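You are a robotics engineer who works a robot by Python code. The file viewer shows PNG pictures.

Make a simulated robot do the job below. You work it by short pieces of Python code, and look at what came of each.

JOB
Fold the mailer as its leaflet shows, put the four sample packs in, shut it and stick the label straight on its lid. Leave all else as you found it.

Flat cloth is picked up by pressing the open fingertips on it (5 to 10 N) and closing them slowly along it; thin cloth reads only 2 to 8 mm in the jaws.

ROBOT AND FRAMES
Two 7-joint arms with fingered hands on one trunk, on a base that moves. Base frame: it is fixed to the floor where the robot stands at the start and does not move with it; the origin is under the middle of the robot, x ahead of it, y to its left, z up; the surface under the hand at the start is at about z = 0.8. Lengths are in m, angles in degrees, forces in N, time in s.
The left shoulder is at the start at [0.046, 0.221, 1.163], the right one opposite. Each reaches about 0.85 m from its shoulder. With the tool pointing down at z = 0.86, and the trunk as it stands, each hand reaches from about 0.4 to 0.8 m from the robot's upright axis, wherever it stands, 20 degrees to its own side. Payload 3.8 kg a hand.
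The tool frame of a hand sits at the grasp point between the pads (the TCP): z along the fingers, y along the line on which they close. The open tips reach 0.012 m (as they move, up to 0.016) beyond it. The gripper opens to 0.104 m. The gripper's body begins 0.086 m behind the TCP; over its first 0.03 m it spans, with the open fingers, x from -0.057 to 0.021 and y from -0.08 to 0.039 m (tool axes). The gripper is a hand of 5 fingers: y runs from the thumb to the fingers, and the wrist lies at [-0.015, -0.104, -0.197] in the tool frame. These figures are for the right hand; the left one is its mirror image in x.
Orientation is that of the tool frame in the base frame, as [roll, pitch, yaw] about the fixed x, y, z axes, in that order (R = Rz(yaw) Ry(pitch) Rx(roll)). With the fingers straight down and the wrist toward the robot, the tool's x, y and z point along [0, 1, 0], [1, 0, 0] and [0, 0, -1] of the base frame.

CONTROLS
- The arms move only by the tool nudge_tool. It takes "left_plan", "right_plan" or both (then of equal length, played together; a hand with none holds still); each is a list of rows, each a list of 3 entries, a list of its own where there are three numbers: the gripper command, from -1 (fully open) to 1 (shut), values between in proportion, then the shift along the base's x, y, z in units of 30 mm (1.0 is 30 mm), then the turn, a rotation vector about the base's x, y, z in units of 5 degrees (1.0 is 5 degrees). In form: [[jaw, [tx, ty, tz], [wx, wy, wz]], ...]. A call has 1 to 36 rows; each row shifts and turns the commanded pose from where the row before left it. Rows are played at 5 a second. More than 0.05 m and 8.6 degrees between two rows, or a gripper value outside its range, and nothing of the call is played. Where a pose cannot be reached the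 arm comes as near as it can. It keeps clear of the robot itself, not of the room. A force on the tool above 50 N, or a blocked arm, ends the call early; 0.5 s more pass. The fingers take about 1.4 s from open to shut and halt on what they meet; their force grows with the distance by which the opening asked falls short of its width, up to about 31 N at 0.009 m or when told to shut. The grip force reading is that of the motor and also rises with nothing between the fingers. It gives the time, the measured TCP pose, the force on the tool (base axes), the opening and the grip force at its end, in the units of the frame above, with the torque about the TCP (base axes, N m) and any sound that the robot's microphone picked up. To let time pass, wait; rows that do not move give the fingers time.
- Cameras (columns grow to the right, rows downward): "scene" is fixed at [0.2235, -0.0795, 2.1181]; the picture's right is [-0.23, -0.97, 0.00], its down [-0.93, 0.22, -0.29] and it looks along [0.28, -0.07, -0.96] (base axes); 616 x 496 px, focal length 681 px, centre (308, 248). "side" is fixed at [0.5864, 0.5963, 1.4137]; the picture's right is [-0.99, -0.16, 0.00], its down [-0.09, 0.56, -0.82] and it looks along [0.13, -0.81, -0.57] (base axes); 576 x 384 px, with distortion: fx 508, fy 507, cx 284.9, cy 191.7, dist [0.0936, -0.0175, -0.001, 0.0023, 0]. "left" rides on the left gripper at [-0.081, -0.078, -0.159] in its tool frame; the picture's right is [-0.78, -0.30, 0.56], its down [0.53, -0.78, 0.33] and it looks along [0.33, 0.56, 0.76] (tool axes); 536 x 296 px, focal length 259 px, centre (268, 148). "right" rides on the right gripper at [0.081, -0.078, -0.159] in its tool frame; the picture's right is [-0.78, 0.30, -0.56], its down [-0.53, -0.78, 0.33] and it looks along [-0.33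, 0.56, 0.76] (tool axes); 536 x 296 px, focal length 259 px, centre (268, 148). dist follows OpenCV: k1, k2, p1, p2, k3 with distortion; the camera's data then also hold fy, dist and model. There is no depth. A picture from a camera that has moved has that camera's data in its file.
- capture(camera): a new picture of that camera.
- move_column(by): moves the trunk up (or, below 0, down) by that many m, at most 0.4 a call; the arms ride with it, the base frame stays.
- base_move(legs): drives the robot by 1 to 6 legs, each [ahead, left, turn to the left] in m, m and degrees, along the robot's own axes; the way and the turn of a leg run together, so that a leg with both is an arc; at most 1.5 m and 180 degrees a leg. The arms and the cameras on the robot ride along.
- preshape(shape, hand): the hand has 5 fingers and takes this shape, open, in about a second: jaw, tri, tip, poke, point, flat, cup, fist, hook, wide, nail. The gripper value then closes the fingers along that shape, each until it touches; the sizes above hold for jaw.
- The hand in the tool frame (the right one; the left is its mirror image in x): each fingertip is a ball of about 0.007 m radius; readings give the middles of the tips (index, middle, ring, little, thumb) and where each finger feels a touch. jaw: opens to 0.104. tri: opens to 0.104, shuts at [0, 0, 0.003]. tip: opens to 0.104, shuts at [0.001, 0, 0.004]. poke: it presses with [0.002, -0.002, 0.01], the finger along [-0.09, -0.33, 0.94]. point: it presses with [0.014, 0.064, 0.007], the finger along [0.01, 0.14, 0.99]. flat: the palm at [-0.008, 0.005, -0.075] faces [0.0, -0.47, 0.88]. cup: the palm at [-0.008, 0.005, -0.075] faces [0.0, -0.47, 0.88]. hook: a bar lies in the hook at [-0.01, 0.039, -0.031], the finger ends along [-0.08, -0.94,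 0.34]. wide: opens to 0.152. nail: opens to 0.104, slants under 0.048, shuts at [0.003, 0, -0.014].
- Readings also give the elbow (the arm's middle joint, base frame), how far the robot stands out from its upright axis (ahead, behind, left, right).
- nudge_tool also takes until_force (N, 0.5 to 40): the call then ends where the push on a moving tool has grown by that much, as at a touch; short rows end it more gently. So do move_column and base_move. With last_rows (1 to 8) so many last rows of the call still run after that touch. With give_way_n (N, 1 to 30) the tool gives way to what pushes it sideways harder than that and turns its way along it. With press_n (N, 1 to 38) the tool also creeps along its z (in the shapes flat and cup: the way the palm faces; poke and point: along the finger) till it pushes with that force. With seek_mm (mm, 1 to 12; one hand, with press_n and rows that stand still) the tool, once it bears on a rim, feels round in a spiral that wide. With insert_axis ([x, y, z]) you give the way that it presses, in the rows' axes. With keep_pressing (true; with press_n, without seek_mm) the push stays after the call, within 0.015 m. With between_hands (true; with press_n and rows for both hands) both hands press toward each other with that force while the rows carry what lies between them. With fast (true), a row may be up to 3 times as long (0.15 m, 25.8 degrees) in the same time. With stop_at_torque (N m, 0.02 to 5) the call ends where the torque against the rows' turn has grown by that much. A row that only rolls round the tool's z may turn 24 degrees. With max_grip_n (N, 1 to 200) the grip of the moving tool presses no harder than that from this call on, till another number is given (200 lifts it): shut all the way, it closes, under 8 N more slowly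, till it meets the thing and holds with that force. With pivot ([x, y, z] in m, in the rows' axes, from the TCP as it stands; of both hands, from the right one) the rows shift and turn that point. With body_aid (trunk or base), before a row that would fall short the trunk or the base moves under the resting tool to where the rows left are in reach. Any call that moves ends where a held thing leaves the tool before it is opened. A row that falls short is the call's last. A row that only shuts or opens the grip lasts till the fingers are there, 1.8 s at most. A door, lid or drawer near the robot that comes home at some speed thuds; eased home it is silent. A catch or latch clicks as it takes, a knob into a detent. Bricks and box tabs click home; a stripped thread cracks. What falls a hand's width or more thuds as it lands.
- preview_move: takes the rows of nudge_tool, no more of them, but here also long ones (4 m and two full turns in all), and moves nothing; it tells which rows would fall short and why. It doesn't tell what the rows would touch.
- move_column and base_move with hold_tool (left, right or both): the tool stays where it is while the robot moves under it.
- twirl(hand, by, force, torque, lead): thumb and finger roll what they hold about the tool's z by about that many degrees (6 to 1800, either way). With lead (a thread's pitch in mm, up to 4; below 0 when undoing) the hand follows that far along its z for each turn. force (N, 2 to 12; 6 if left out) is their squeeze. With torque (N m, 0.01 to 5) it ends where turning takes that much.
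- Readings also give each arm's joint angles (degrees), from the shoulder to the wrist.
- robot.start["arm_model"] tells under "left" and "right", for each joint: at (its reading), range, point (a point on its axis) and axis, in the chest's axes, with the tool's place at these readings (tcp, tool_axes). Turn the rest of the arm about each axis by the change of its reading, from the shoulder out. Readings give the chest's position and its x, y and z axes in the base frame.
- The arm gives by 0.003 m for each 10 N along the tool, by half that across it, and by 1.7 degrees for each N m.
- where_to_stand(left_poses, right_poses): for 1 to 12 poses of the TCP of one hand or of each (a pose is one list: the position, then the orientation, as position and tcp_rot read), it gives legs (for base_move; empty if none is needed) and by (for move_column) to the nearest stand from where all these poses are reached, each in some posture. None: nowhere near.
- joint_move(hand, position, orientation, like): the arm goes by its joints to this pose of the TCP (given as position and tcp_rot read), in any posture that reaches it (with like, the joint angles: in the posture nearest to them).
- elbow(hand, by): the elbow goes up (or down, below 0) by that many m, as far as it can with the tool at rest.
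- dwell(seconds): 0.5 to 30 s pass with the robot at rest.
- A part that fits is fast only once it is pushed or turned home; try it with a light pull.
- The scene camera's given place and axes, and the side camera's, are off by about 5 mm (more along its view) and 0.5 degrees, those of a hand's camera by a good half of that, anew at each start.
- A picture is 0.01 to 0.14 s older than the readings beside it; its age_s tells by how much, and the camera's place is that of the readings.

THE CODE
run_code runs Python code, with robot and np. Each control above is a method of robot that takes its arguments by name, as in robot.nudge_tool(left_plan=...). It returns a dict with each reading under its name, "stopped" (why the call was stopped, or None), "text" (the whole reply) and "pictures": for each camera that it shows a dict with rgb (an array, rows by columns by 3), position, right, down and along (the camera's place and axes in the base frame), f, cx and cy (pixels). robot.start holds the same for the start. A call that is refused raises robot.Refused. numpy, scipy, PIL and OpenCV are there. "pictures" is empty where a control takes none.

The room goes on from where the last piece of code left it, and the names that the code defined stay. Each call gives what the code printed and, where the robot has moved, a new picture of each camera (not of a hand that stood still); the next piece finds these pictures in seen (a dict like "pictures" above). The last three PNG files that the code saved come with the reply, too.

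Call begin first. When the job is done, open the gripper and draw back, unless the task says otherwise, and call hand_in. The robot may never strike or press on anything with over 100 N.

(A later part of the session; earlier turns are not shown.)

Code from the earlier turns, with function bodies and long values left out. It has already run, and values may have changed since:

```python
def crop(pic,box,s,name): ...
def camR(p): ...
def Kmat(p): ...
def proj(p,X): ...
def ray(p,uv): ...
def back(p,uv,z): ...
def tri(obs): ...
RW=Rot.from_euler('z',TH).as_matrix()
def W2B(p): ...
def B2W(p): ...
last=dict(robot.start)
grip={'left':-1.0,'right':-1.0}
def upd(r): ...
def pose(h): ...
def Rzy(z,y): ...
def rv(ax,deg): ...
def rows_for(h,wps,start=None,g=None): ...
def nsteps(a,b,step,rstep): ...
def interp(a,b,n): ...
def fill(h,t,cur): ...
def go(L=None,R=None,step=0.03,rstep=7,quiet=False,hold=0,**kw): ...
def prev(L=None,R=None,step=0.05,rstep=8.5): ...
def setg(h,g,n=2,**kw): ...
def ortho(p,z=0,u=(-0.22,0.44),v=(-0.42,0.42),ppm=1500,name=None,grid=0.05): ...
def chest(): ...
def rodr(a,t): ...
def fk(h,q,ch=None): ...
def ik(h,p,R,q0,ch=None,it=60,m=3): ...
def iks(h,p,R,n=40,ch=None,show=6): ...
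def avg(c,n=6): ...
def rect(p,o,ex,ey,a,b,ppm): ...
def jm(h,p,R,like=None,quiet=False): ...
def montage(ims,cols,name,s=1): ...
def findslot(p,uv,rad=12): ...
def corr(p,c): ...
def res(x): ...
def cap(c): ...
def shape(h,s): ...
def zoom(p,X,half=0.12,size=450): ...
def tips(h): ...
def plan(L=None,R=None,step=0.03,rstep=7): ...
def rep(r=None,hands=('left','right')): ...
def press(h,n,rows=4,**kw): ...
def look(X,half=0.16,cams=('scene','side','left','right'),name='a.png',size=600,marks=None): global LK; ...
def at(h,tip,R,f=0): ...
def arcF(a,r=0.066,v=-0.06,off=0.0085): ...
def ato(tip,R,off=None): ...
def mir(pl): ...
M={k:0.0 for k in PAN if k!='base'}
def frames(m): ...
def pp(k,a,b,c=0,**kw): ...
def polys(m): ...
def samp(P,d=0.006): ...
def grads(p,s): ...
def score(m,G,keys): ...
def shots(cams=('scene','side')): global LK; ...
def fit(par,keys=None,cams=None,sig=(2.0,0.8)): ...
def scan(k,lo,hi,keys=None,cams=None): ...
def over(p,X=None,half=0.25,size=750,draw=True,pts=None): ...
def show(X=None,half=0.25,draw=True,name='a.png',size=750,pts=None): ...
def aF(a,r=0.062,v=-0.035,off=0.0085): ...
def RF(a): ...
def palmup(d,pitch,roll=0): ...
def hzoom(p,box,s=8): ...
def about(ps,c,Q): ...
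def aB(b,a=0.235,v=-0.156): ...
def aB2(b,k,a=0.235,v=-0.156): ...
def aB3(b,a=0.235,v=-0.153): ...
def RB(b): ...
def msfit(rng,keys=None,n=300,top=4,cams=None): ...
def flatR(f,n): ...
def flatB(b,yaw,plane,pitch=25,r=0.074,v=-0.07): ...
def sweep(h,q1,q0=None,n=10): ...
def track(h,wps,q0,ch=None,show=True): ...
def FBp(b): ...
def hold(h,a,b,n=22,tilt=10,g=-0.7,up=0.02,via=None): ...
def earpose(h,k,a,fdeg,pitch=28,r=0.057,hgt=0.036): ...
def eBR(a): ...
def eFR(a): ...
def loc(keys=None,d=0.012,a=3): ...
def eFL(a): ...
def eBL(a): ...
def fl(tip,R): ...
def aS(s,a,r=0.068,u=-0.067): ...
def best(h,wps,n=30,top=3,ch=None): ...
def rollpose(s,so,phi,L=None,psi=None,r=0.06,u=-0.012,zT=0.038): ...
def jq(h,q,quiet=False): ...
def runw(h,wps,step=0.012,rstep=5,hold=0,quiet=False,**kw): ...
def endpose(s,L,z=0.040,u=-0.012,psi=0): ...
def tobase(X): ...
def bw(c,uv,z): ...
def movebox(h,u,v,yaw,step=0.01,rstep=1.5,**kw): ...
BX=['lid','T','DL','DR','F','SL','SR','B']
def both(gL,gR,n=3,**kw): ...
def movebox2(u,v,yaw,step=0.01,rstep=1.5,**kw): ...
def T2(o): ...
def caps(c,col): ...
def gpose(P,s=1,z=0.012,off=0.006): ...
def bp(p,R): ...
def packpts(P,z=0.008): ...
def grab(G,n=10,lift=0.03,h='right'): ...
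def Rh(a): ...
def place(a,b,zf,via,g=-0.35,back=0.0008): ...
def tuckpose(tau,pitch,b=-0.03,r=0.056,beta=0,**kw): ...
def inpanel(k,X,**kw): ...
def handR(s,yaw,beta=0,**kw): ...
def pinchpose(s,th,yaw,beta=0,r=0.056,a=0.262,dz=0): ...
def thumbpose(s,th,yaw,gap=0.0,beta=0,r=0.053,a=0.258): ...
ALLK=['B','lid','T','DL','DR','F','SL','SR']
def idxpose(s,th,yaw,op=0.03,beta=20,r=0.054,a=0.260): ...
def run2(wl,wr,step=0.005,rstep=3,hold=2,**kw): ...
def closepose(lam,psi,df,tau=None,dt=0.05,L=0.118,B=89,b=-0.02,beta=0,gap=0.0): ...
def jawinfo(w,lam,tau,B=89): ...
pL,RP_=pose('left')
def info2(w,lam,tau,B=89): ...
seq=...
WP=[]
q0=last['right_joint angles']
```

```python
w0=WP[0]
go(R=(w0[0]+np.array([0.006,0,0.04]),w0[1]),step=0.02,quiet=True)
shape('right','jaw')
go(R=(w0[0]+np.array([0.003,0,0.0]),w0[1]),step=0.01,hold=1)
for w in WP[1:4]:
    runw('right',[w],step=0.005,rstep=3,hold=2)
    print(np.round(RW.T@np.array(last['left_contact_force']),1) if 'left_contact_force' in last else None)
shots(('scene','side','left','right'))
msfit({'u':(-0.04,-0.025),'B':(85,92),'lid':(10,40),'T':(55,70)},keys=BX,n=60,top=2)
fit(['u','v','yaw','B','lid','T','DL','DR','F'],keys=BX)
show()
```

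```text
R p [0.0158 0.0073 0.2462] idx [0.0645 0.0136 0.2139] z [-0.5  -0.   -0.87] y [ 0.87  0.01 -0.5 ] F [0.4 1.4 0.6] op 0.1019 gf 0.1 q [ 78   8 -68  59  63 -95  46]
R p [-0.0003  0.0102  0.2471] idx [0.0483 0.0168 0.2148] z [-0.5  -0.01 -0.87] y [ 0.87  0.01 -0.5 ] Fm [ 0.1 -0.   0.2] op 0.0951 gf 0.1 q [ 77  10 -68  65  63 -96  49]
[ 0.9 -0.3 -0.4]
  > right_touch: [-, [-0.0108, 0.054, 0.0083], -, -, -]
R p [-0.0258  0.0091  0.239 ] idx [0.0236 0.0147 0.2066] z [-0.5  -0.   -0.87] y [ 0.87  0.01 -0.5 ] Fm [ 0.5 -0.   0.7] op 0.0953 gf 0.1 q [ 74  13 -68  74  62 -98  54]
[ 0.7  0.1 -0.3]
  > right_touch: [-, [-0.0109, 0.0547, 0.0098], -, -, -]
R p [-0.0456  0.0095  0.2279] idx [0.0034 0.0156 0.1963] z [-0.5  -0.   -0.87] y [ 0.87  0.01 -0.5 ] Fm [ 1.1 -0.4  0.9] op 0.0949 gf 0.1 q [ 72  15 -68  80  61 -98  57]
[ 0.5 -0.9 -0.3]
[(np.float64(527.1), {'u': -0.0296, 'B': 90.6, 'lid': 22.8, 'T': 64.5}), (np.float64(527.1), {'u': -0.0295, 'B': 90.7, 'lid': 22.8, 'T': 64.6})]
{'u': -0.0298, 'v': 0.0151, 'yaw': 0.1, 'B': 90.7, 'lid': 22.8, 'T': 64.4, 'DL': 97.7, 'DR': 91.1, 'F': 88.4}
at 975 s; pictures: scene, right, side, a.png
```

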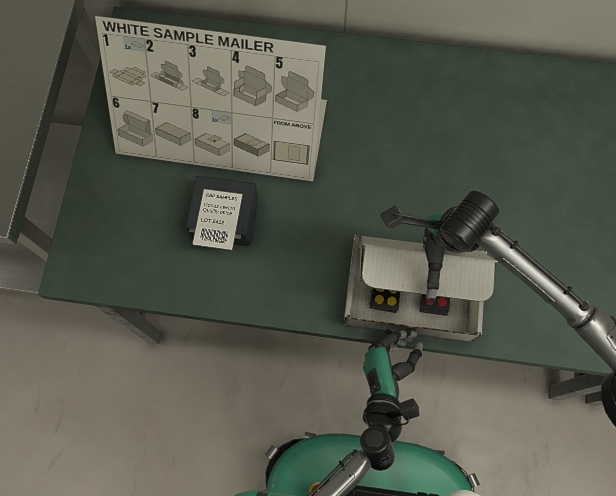

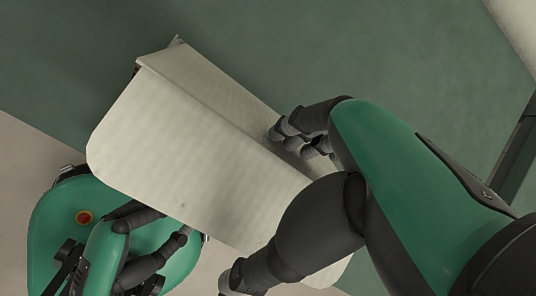

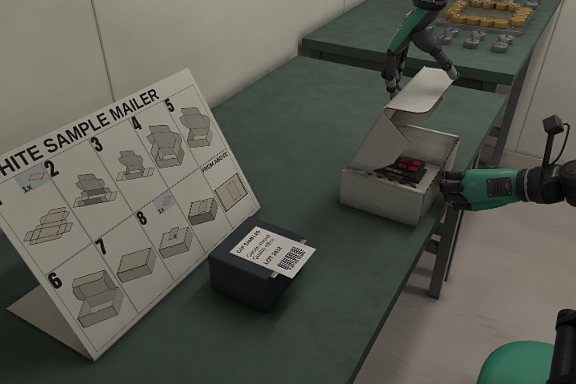

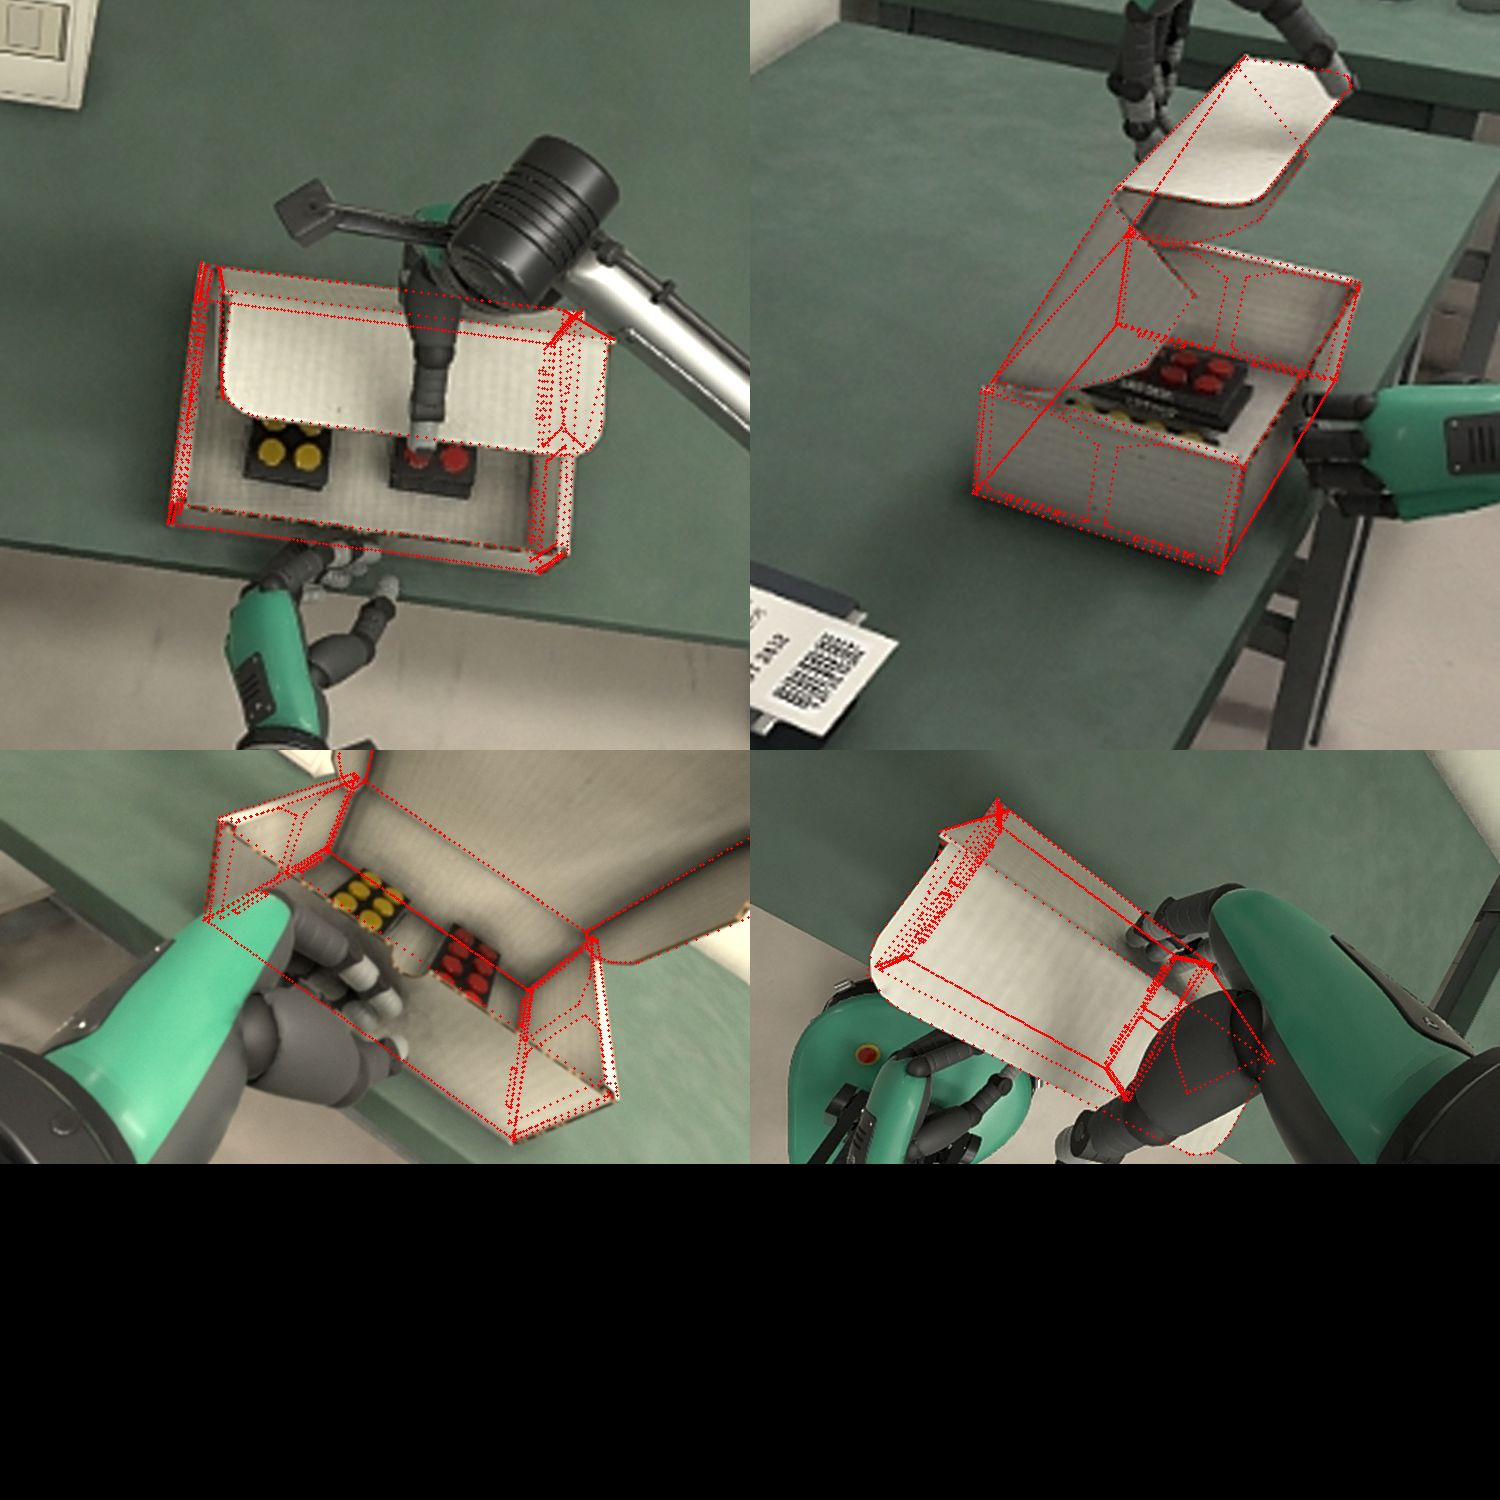

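```python
for lam,psi,df in [(55,-30,0.038),(45,-28,0.043)]:
    w,L,ps=closepose(lam,psi,df,B=90.5,b=-0.005)
    runw('right',[w],step=0.005,rstep=3,hold=2)
shots(('scene','side','left','right'))
msfit({'u':(-0.04,-0.025),'B':(85,92),'lid':(35,55),'T':(55,70)},keys=BX,n=60,top=2)
fit(['u','v','yaw','B','lid','T','DL','DR','F'],keys=BX)
print(tips('right'))
show()
```

```text
> left_touch: [[-0.0098, 0.0181, 0.007], -, -, -, -]
  > right_touch: [[0.006, 0.0469, 0.0096], -, -, -, -]
R p [-0.0604  0.009   0.2143] idx [-0.0204  0.0156  0.1861] z [-0.5  -0.   -0.87] y [ 0.87  0.01 -0.5 ] Fm [2.1 0.8 0.6] op 0.0935 gf 0.0 q [ 70  17 -70  84  62 -97  60]
  > left_touch: [[-0.0111, 0.0178, 0.0065], -, -, -, -]
  > right_touch: [[0.006, 0.0471, 0.0103], -, -, -, -]
R p [-0.074   0.0104  0.1978] idx [-0.0343  0.0165  0.171 ] z [-0.47  0.01 -0.88] y [ 0.88 -0.   -0.47] Fm [0.5 0.1 1.8] op 0.0929 gf 0.1 q [ 68  19 -71  89  59 -96  64]
[(np.float64(543.7), {'u': -0.0317, 'B': 89.7, 'lid': 45.1, 'T': 64.4}), (np.float64(543.5), {'u': -0.0319, 'B': 89.7, 'lid': 45.1, 'T': 65.5})]
{'u': -0.0305, 'v': 0.0144, 'yaw': 0.2, 'B': 90.3, 'lid': 44.5, 'T': 64.3, 'DL': 95.7, 'DR': 93.2, 'F': 87.1}
[[-0.0343  0.0165  0.171 ]
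 [-0.0246 -0.0007  0.1667]
 [-0.0219 -0.0179  0.1703]
 [-0.0141 -0.0324  0.1875]
 [-0.1263  0.0104  0.2239]]
at 981 s; pictures: scene, right, side, a.png
```

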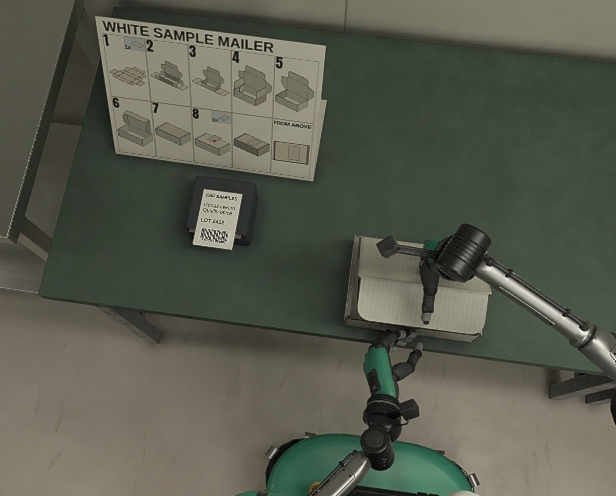

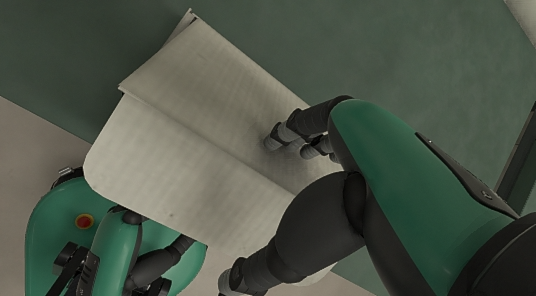

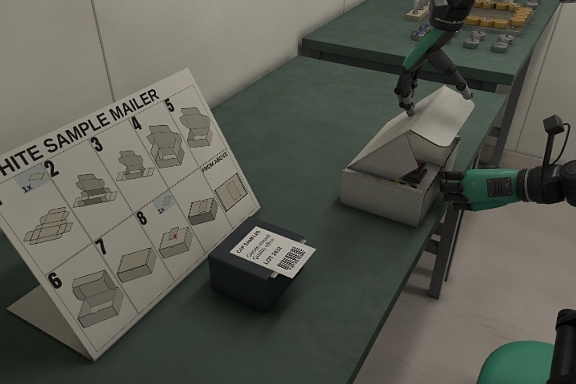

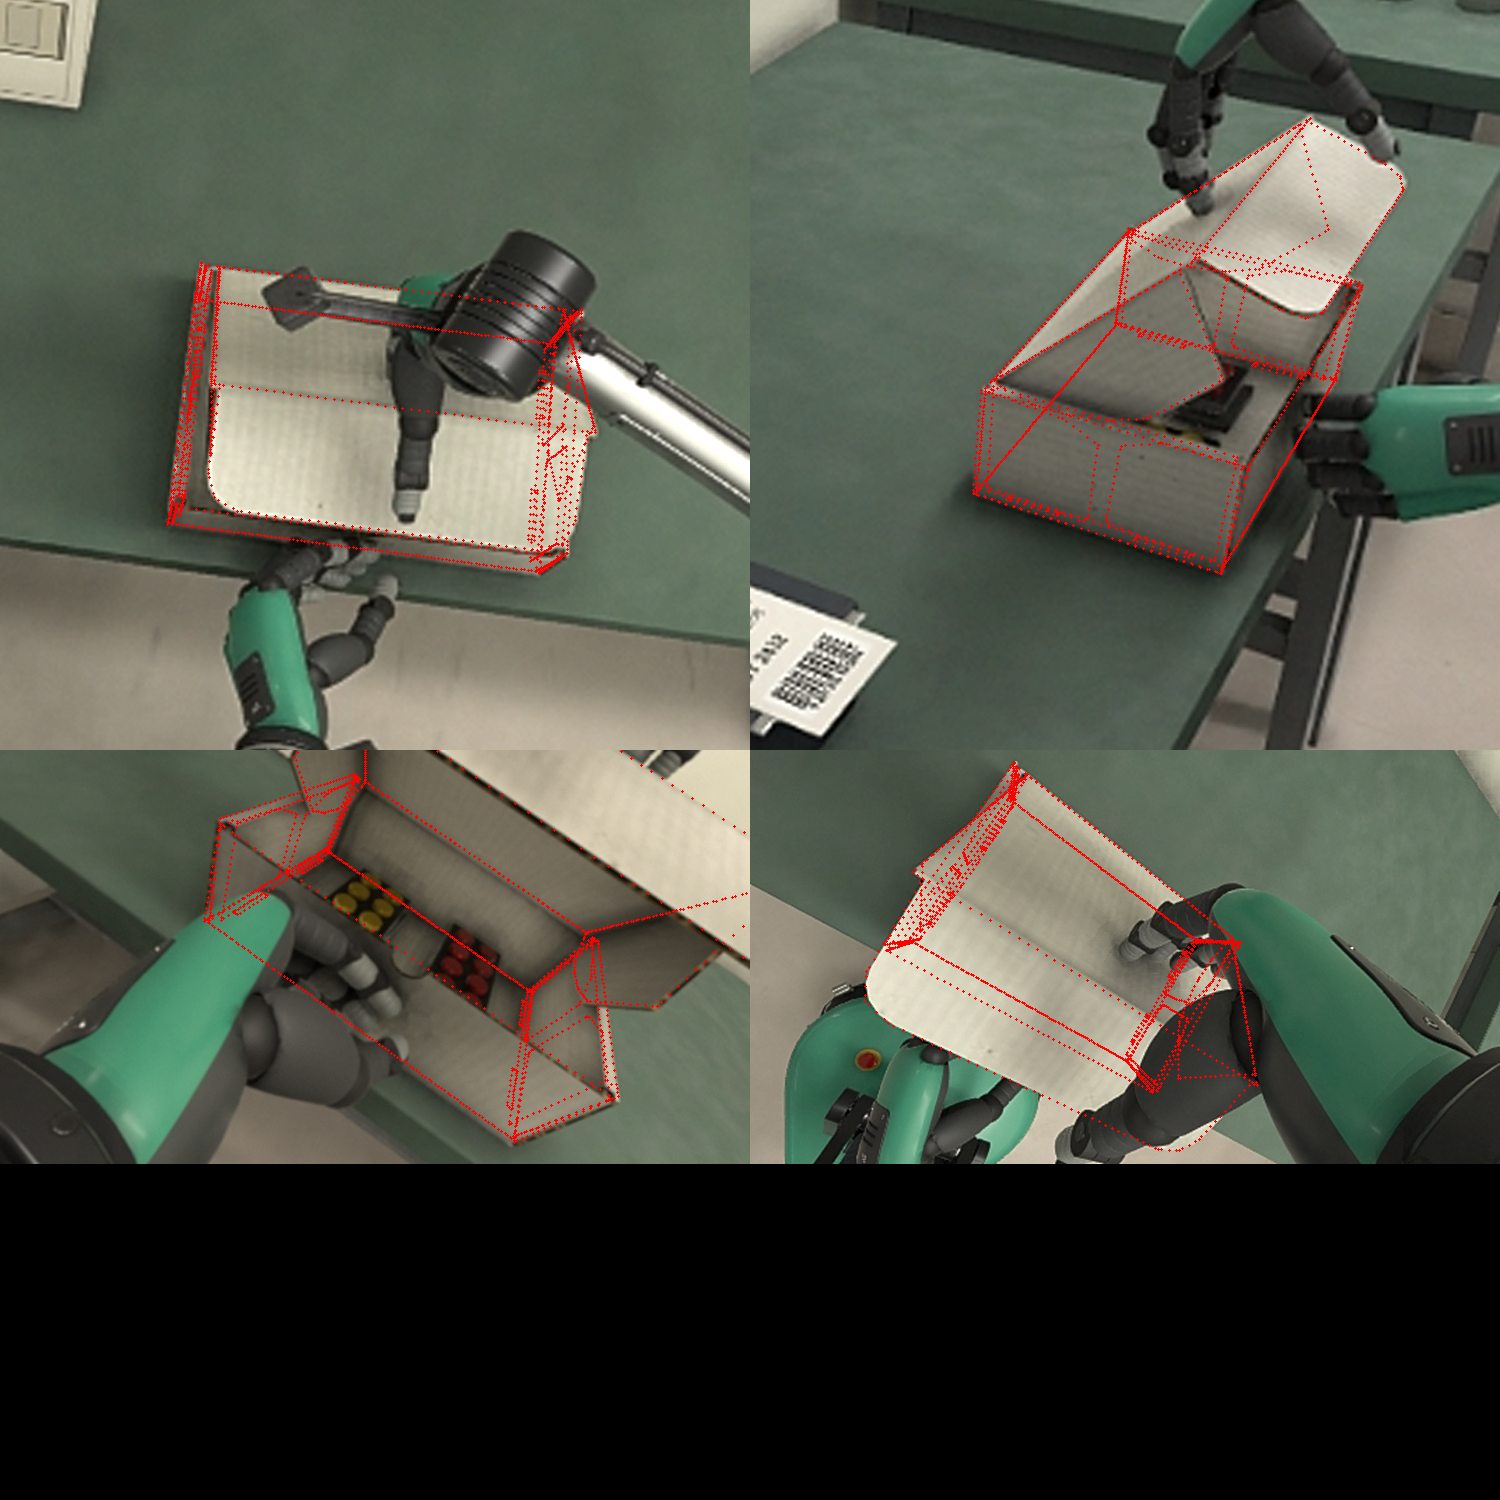

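```python
w1,L,ps=closepose(44.5,-20,0.038,L=0.100,B=90.3,b=-0.005)
w2,L,ps=closepose(43.5,0,0.038,60,0.05,B=90.3,b=-0.005); print(w2[2],L,ps)
runw('right',[w1,w2],step=0.004,rstep=2.5,hold=2)
print(np.round(last['right_fingertips'],4))
for lam,tau in [(42.5,72),(41,85)]:
    w,L,ps=closepose(lam,0,0.038,tau,0.05,B=90.3,b=-0.005)
    runw('right',[w],step=0.003,rstep=2,hold=2)
    print(np.round(last['right_fingertips'],4)[[0,1,4]])
shots(('scene','side','left','right'))
msfit({'u':(-0.04,-0.02),'B':(86,92),'lid':(40,60),'T':(65,95)},keys=BX,n=80,top=2)
fit(['u','v','yaw','B','lid','T','DL','DR','F'],keys=BX)
show()
```

```text
-0.34466266871262863 0.085 -9.4
  > left_touch: [[-0.0112, 0.0174, 0.0064], -, -, -, -]
  > right_touch: [[0.0059, 0.0397, 0.0097], -, -, -, -]
R p [-0.0744  0.0106  0.1785] idx [-0.0333  0.0169  0.1678] z [-0.16 -0.   -0.99] y [ 0.99  0.01 -0.16] Fm [ 0.4 -0.2  1.2] op 0.0711 gf 0.0 q [ 64  25 -77 104  40 -89  74]
[[ 0.006   0.0424  0.0039]
 [-0.0098  0.0436  0.0042]
 [-0.0273  0.0424 -0.0004]
 [-0.0414  0.0407 -0.0117]
 [ 0.0004 -0.0432  0.0028]]
  > right_touch: [[0.0057, 0.0327, 0.009], -, -, -, [0.0002, -0.033, 0.0084]]
R p [-0.0742  0.0075  0.1712] idx [-0.0388  0.0131  0.1658] z [-0.03  0.01 -1.  ] y [ 1.    0.   -0.03] Fm [0.1 0.5 1.2] op 0.058 gf 1.2 q [ 64  27 -81 109  31 -87  79]
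[[ 0.0055  0.0356  0.0043]
 [-0.0112  0.0379  0.0037]
 [-0.0009 -0.0377  0.0018]]
  > right_touch: [-, -, -, -, [0.0004, -0.0371, 0.0093]]
R p [-0.0745  0.0107  0.1631] idx [-0.0368  0.0171  0.163 ] z [ 0.13 -0.   -0.99] y [0.99 0.   0.13] Fm [-1.  -1.1  1.7] op 0.0651 gf 0.0 q [ 62  28 -86 113  18 -86  84]
[[ 0.0063  0.0374  0.005 ]
 [-0.0112  0.0379  0.0037]
 [-0.0003 -0.0402  0.003 ]]
[(np.float64(525.1), {'u': -0.0307, 'B': 90.6, 'lid': 50.5, 'T': 79.3}), (np.float64(524.7), {'u': -0.0312, 'B': 90.2, 'lid': 50.9, 'T': 79.2})]
{'u': -0.0307, 'v': 0.0138, 'yaw': 0.2, 'B': 90.8, 'lid': 50.3, 'T': 79.4, 'DL': 94.9, 'DR': 109.0, 'F': 85.1}
at 989 s; pictures: scene, right, side, a.png
```

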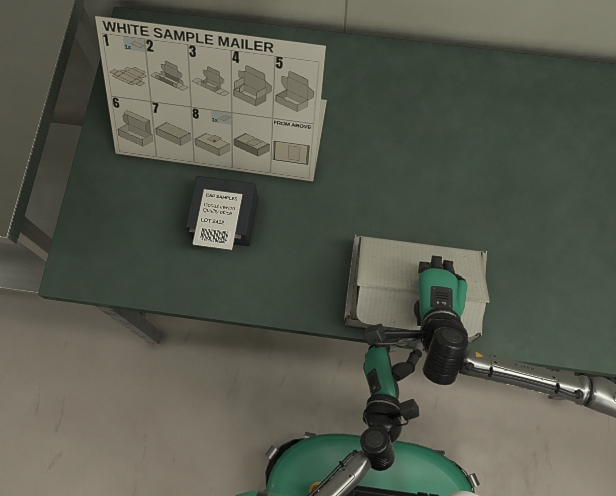

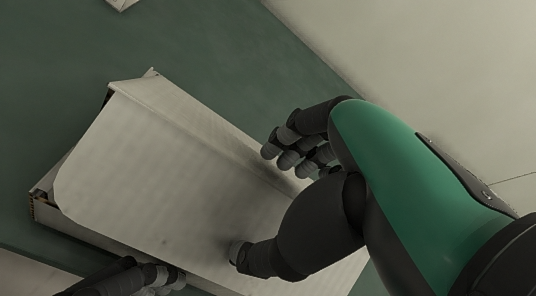

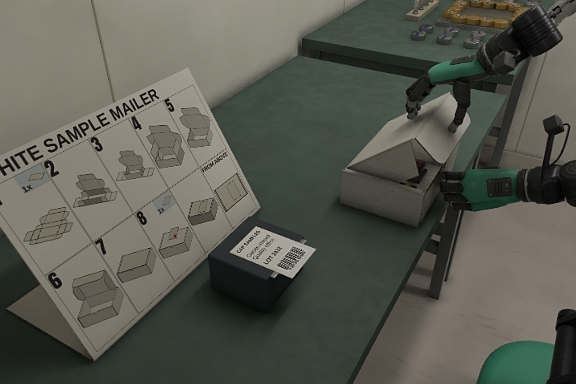

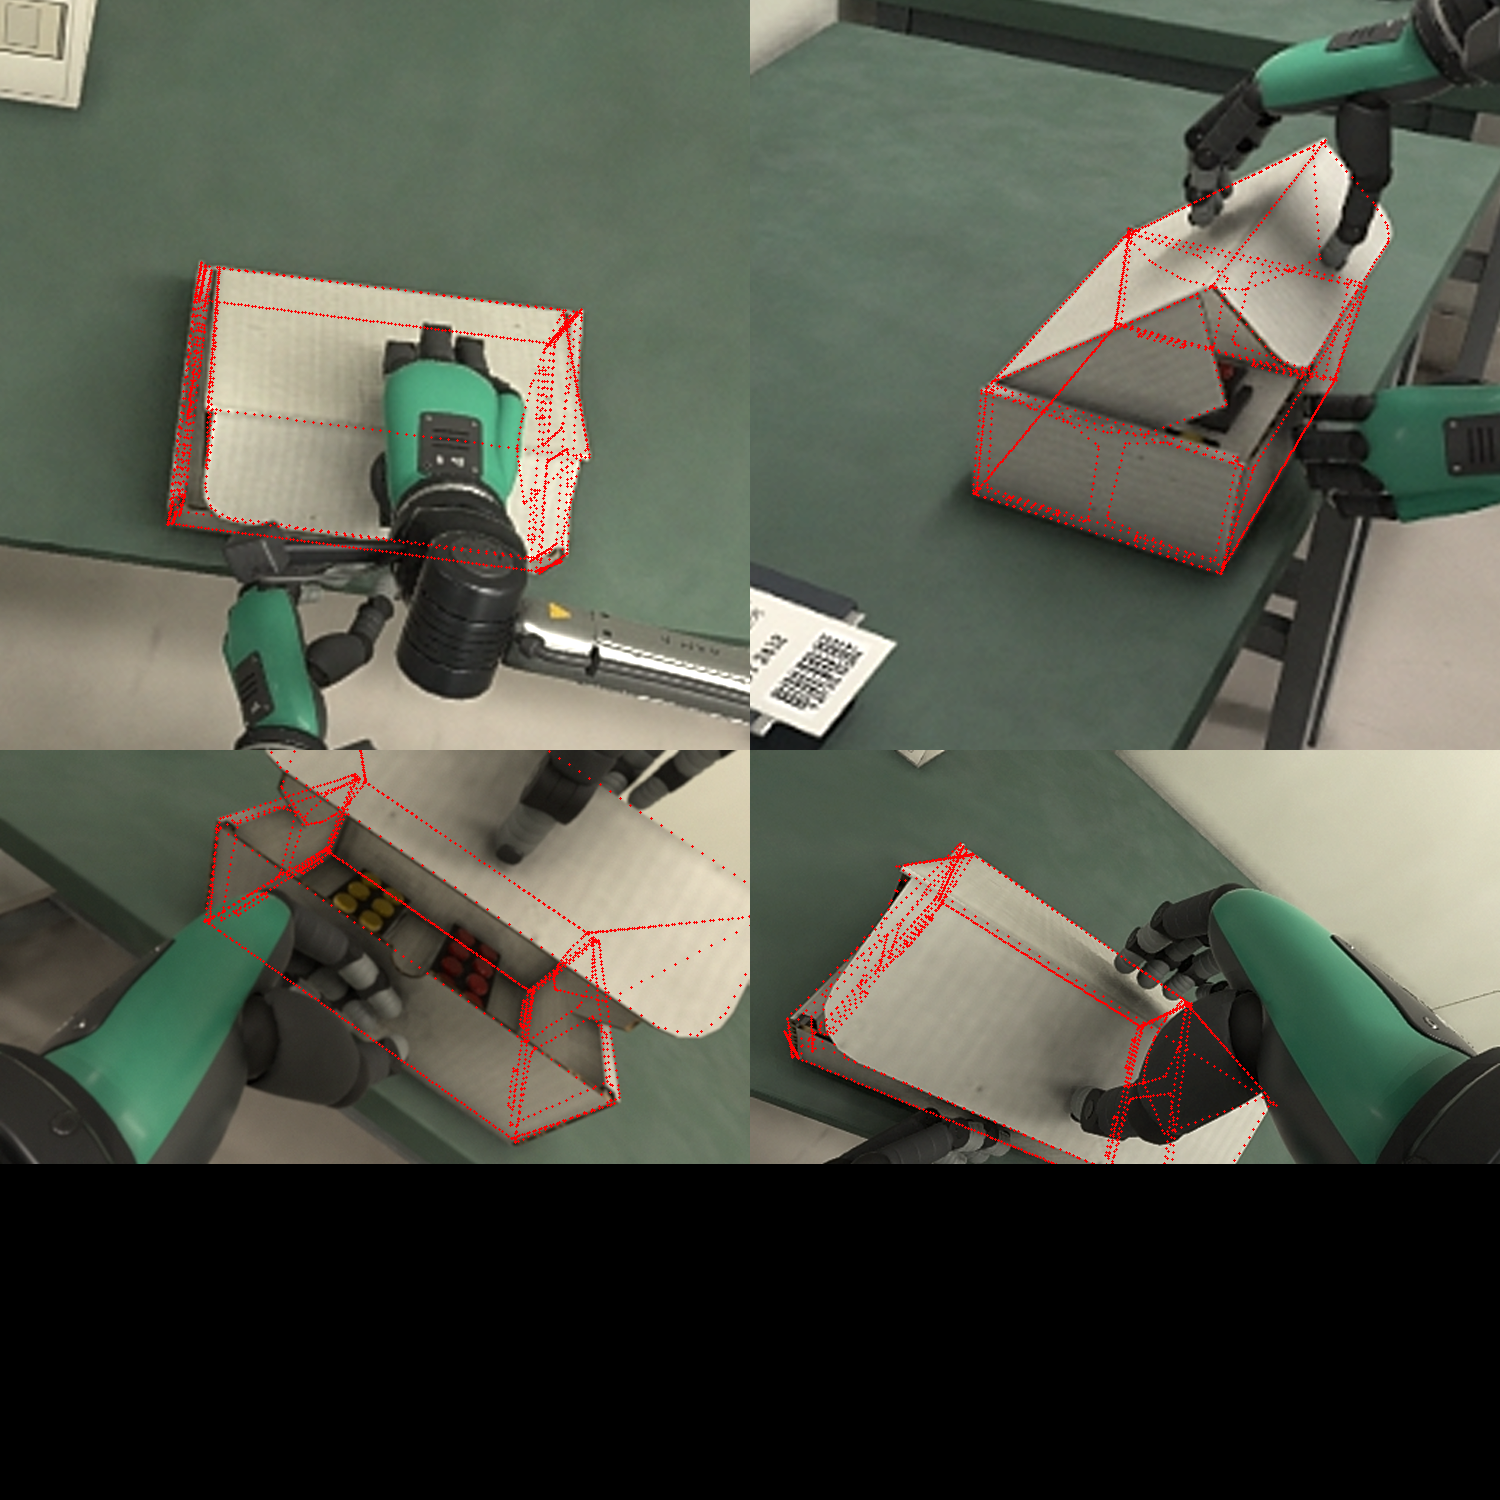

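```python
M['DR']=93;M['F']=88
g0=grip['right']; print(g0)
w,L,ps=closepose(38.5,0,0.038,80,0.044,B=90.5,b=-0.005); print(w[0],w[2],L,ps)
runw('right',[(w[0],w[1],g0)],step=0.002,rstep=1.5,hold=2)
ws=[]
for lam,tau,dg in [(38.3,92,0.02),(38,104,0.04)]:
    w,L,ps=closepose(lam,0,0.038,tau,0.044,B=90.5,b=-0.005); print(w[0],w[2],L,ps)
    ws.append((w[0],w[1],w[2]+dg))
runw('right',ws,step=0.003,rstep=3,hold=4)
print(np.round(last['right_fingertips'],4)[[0,1,4]])
shots(('scene','side','left','right'))
msfit({'u':(-0.04,-0.02),'B':(86,92),'lid':(44,62),'T':(80,120)},keys=BX,n=80,top=2)
fit(['u','v','yaw','B','lid','T'],keys=BX)
show()
```

```text
-0.18835700325659332
[-0.0761  0.0087  0.1614] -0.13161187098568727 0.074 4.5
  > right_touch: [-, -, -, -, [0.0013, -0.0336, 0.0085]]
R p [-0.0756  0.0085  0.1615] idx [-0.0379  0.0151  0.1596] z [ 0.08 -0.   -1.  ] y [1.   0.01 0.08] Fm [-0.9  0.1  1.2] op 0.0619 gf 0.0 q [ 62  28 -84 112  21 -86  83]
[-0.0739  0.0087  0.1572] -0.044716288677072 0.069 11.3
[-0.0712  0.0087  0.1533] 0.05663159627949532 0.064 18.2
  > right_touch: [[0.0063, 0.0259, 0.0085], [-0.0107, 0.0253, 0.0068], -, -, [0.0009, -0.0277, 0.0079]]
R p [-0.0732  0.0088  0.1535] idx [-0.0425  0.0148  0.1595] z [ 0.31  0.   -0.95] y [ 0.95 -0.    0.31] Fm [-1.3 -0.   1.6] op 0.0467 gf 0.7 q [ 60  29 -91 114   3 -86  91]
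[[ 0.0061  0.0311  0.0038]
 [-0.0115  0.0313  0.0037]
 [ 0.0012 -0.0311  0.0022]]
[(np.float64(528.0), {'u': -0.0237, 'B': 89.9, 'lid': 53.3, 'T': 91.1}), (np.float64(526.6), {'u': -0.0222, 'B': 91.1, 'lid': 52.2, 'T': 91.1})]
{'u': -0.0238, 'v': 0.015, 'yaw': 0.2, 'B': 89.9, 'lid': 53.3, 'T': 91.2}
at 992 s; pictures: scene, right, side, a.png
```

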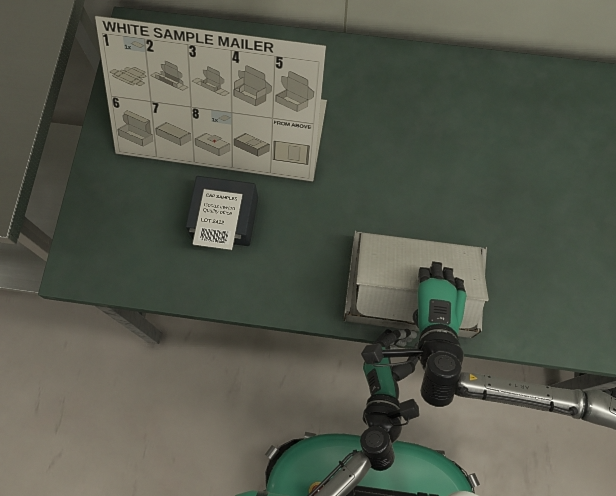

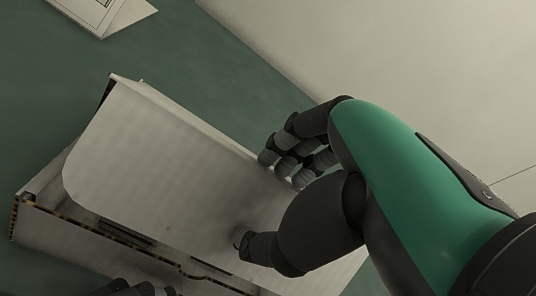

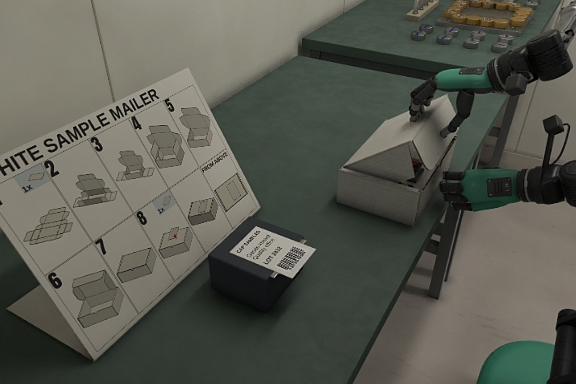

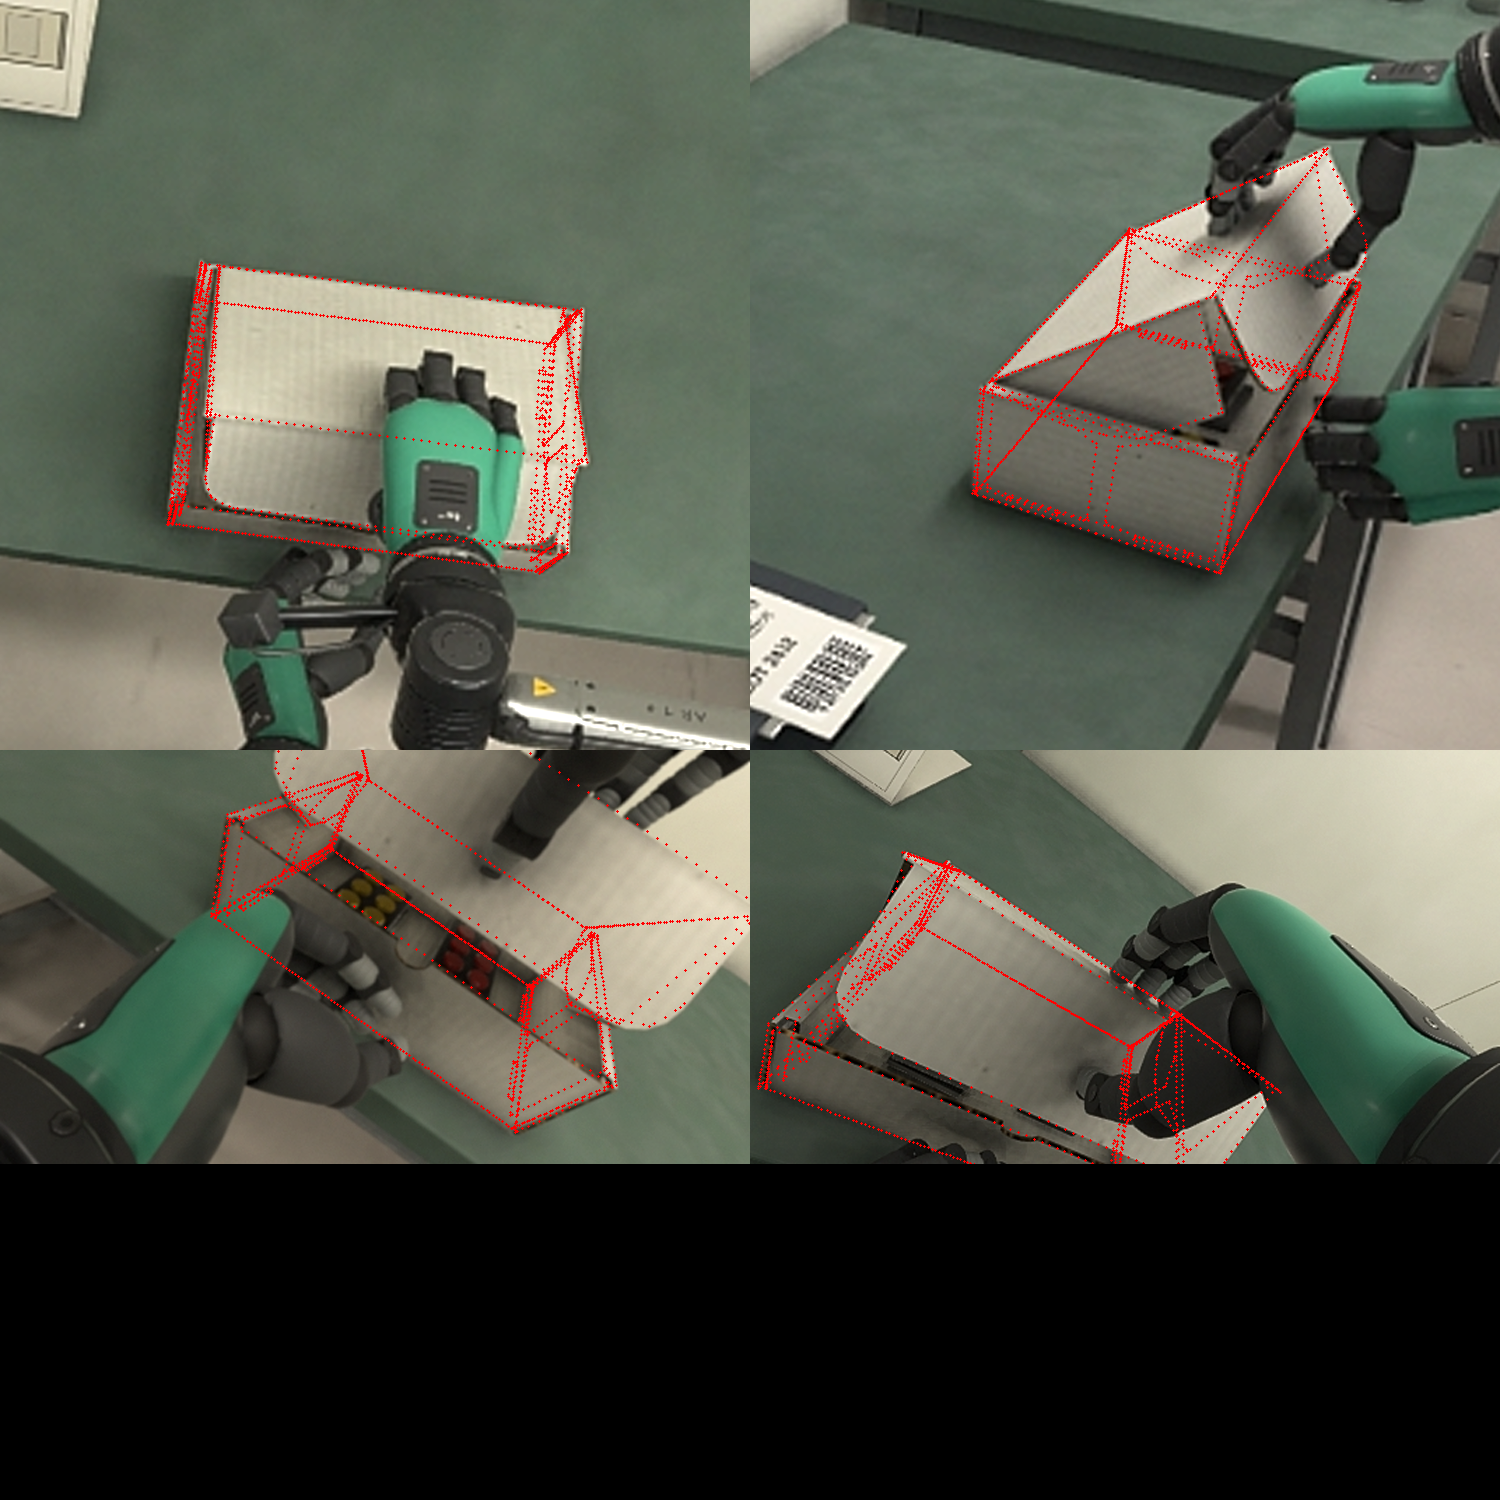

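```python
def st():
    k=np.array(tips('right')); 
    a=inpanel('lid',k[0]); m=inpanel('lid',k[1]); t=inpanel('T',k[4])
    print('lam',round(180-M['B']-M['lid'],1),'T',round(M['T'],1),'u',round(M['u'],4),'idx',np.round(a,4),'mid',np.round(m,4),'thumb',np.round(t,4))
st()
ws=[]
for lam,df,tau,dt in [(37,0.036,75,0.046),(36.5,0.05,68,0.05)]:
    w,L,ps=closepose(lam,0,df,tau,dt,B=90,b=-0.005); print(np.round(w[0],4),w[2],L,ps); ws.append(w)
runw('right',ws,step=0.003,rstep=2.5,hold=4)
print(np.round(last['right_fingertips'],4)[[0,1,4]])
shots(('scene','side','left','right'))
msfit({'u':(-0.03,-0.015),'B':(86,92),'lid':(44,62),'T':(60,90)},keys=BX,n=60,top=2)
fit(['u','v','yaw','B','lid','T'],keys=BX)
st()
show()
```

```text
lam 36.7 T 91.2 u -0.0238 idx [ 0.282 -0.    -0.004] mid [ 0.282 -0.018 -0.005] thumb [ 0.358 -0.005 -0.008]
[-0.0731  0.0098  0.1598] -0.16633184537287238 0.076 5.1
[-0.0705  0.0099  0.1561] -0.4886545502789783 0.092 -2.5
  > right_touch: [[0.0061, 0.0392, 0.0091], [-0.0124, 0.0423, 0.0105], -, -, [0.0005, -0.0389, 0.0085]]
R p [-0.067   0.0101  0.1569] idx [-0.0242  0.0165  0.1511] z [-0.04  0.   -1.  ] y [ 1.    0.01 -0.04] Fm [0.1 0.  1.2] op 0.0725 gf 1.3 q [ 62  26 -81 106  30 -85  78]
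[[ 0.0061  0.043   0.004 ]
 [-0.0105  0.0431  0.004 ]
 [ 0.0006 -0.0428  0.0033]]
[(np.float64(537.3), {'u': -0.0227, 'B': 89.2, 'lid': 53.6, 'T': 71.9}), (np.float64(537.3), {'u': -0.0228, 'B': 89.1, 'lid': 53.6, 'T': 71.9})]
{'u': -0.0223, 'v': 0.0152, 'yaw': 0.6, 'B': 89.9, 'lid': 52.6, 'T': 72.6}
lam 37.5 T 72.6 u -0.0223 idx [ 0.264  0.001 -0.006] mid [ 0.264 -0.015 -0.006] thumb [ 0.36  -0.004 -0.008]
at 996 s; pictures: scene, right, side, a.png
```

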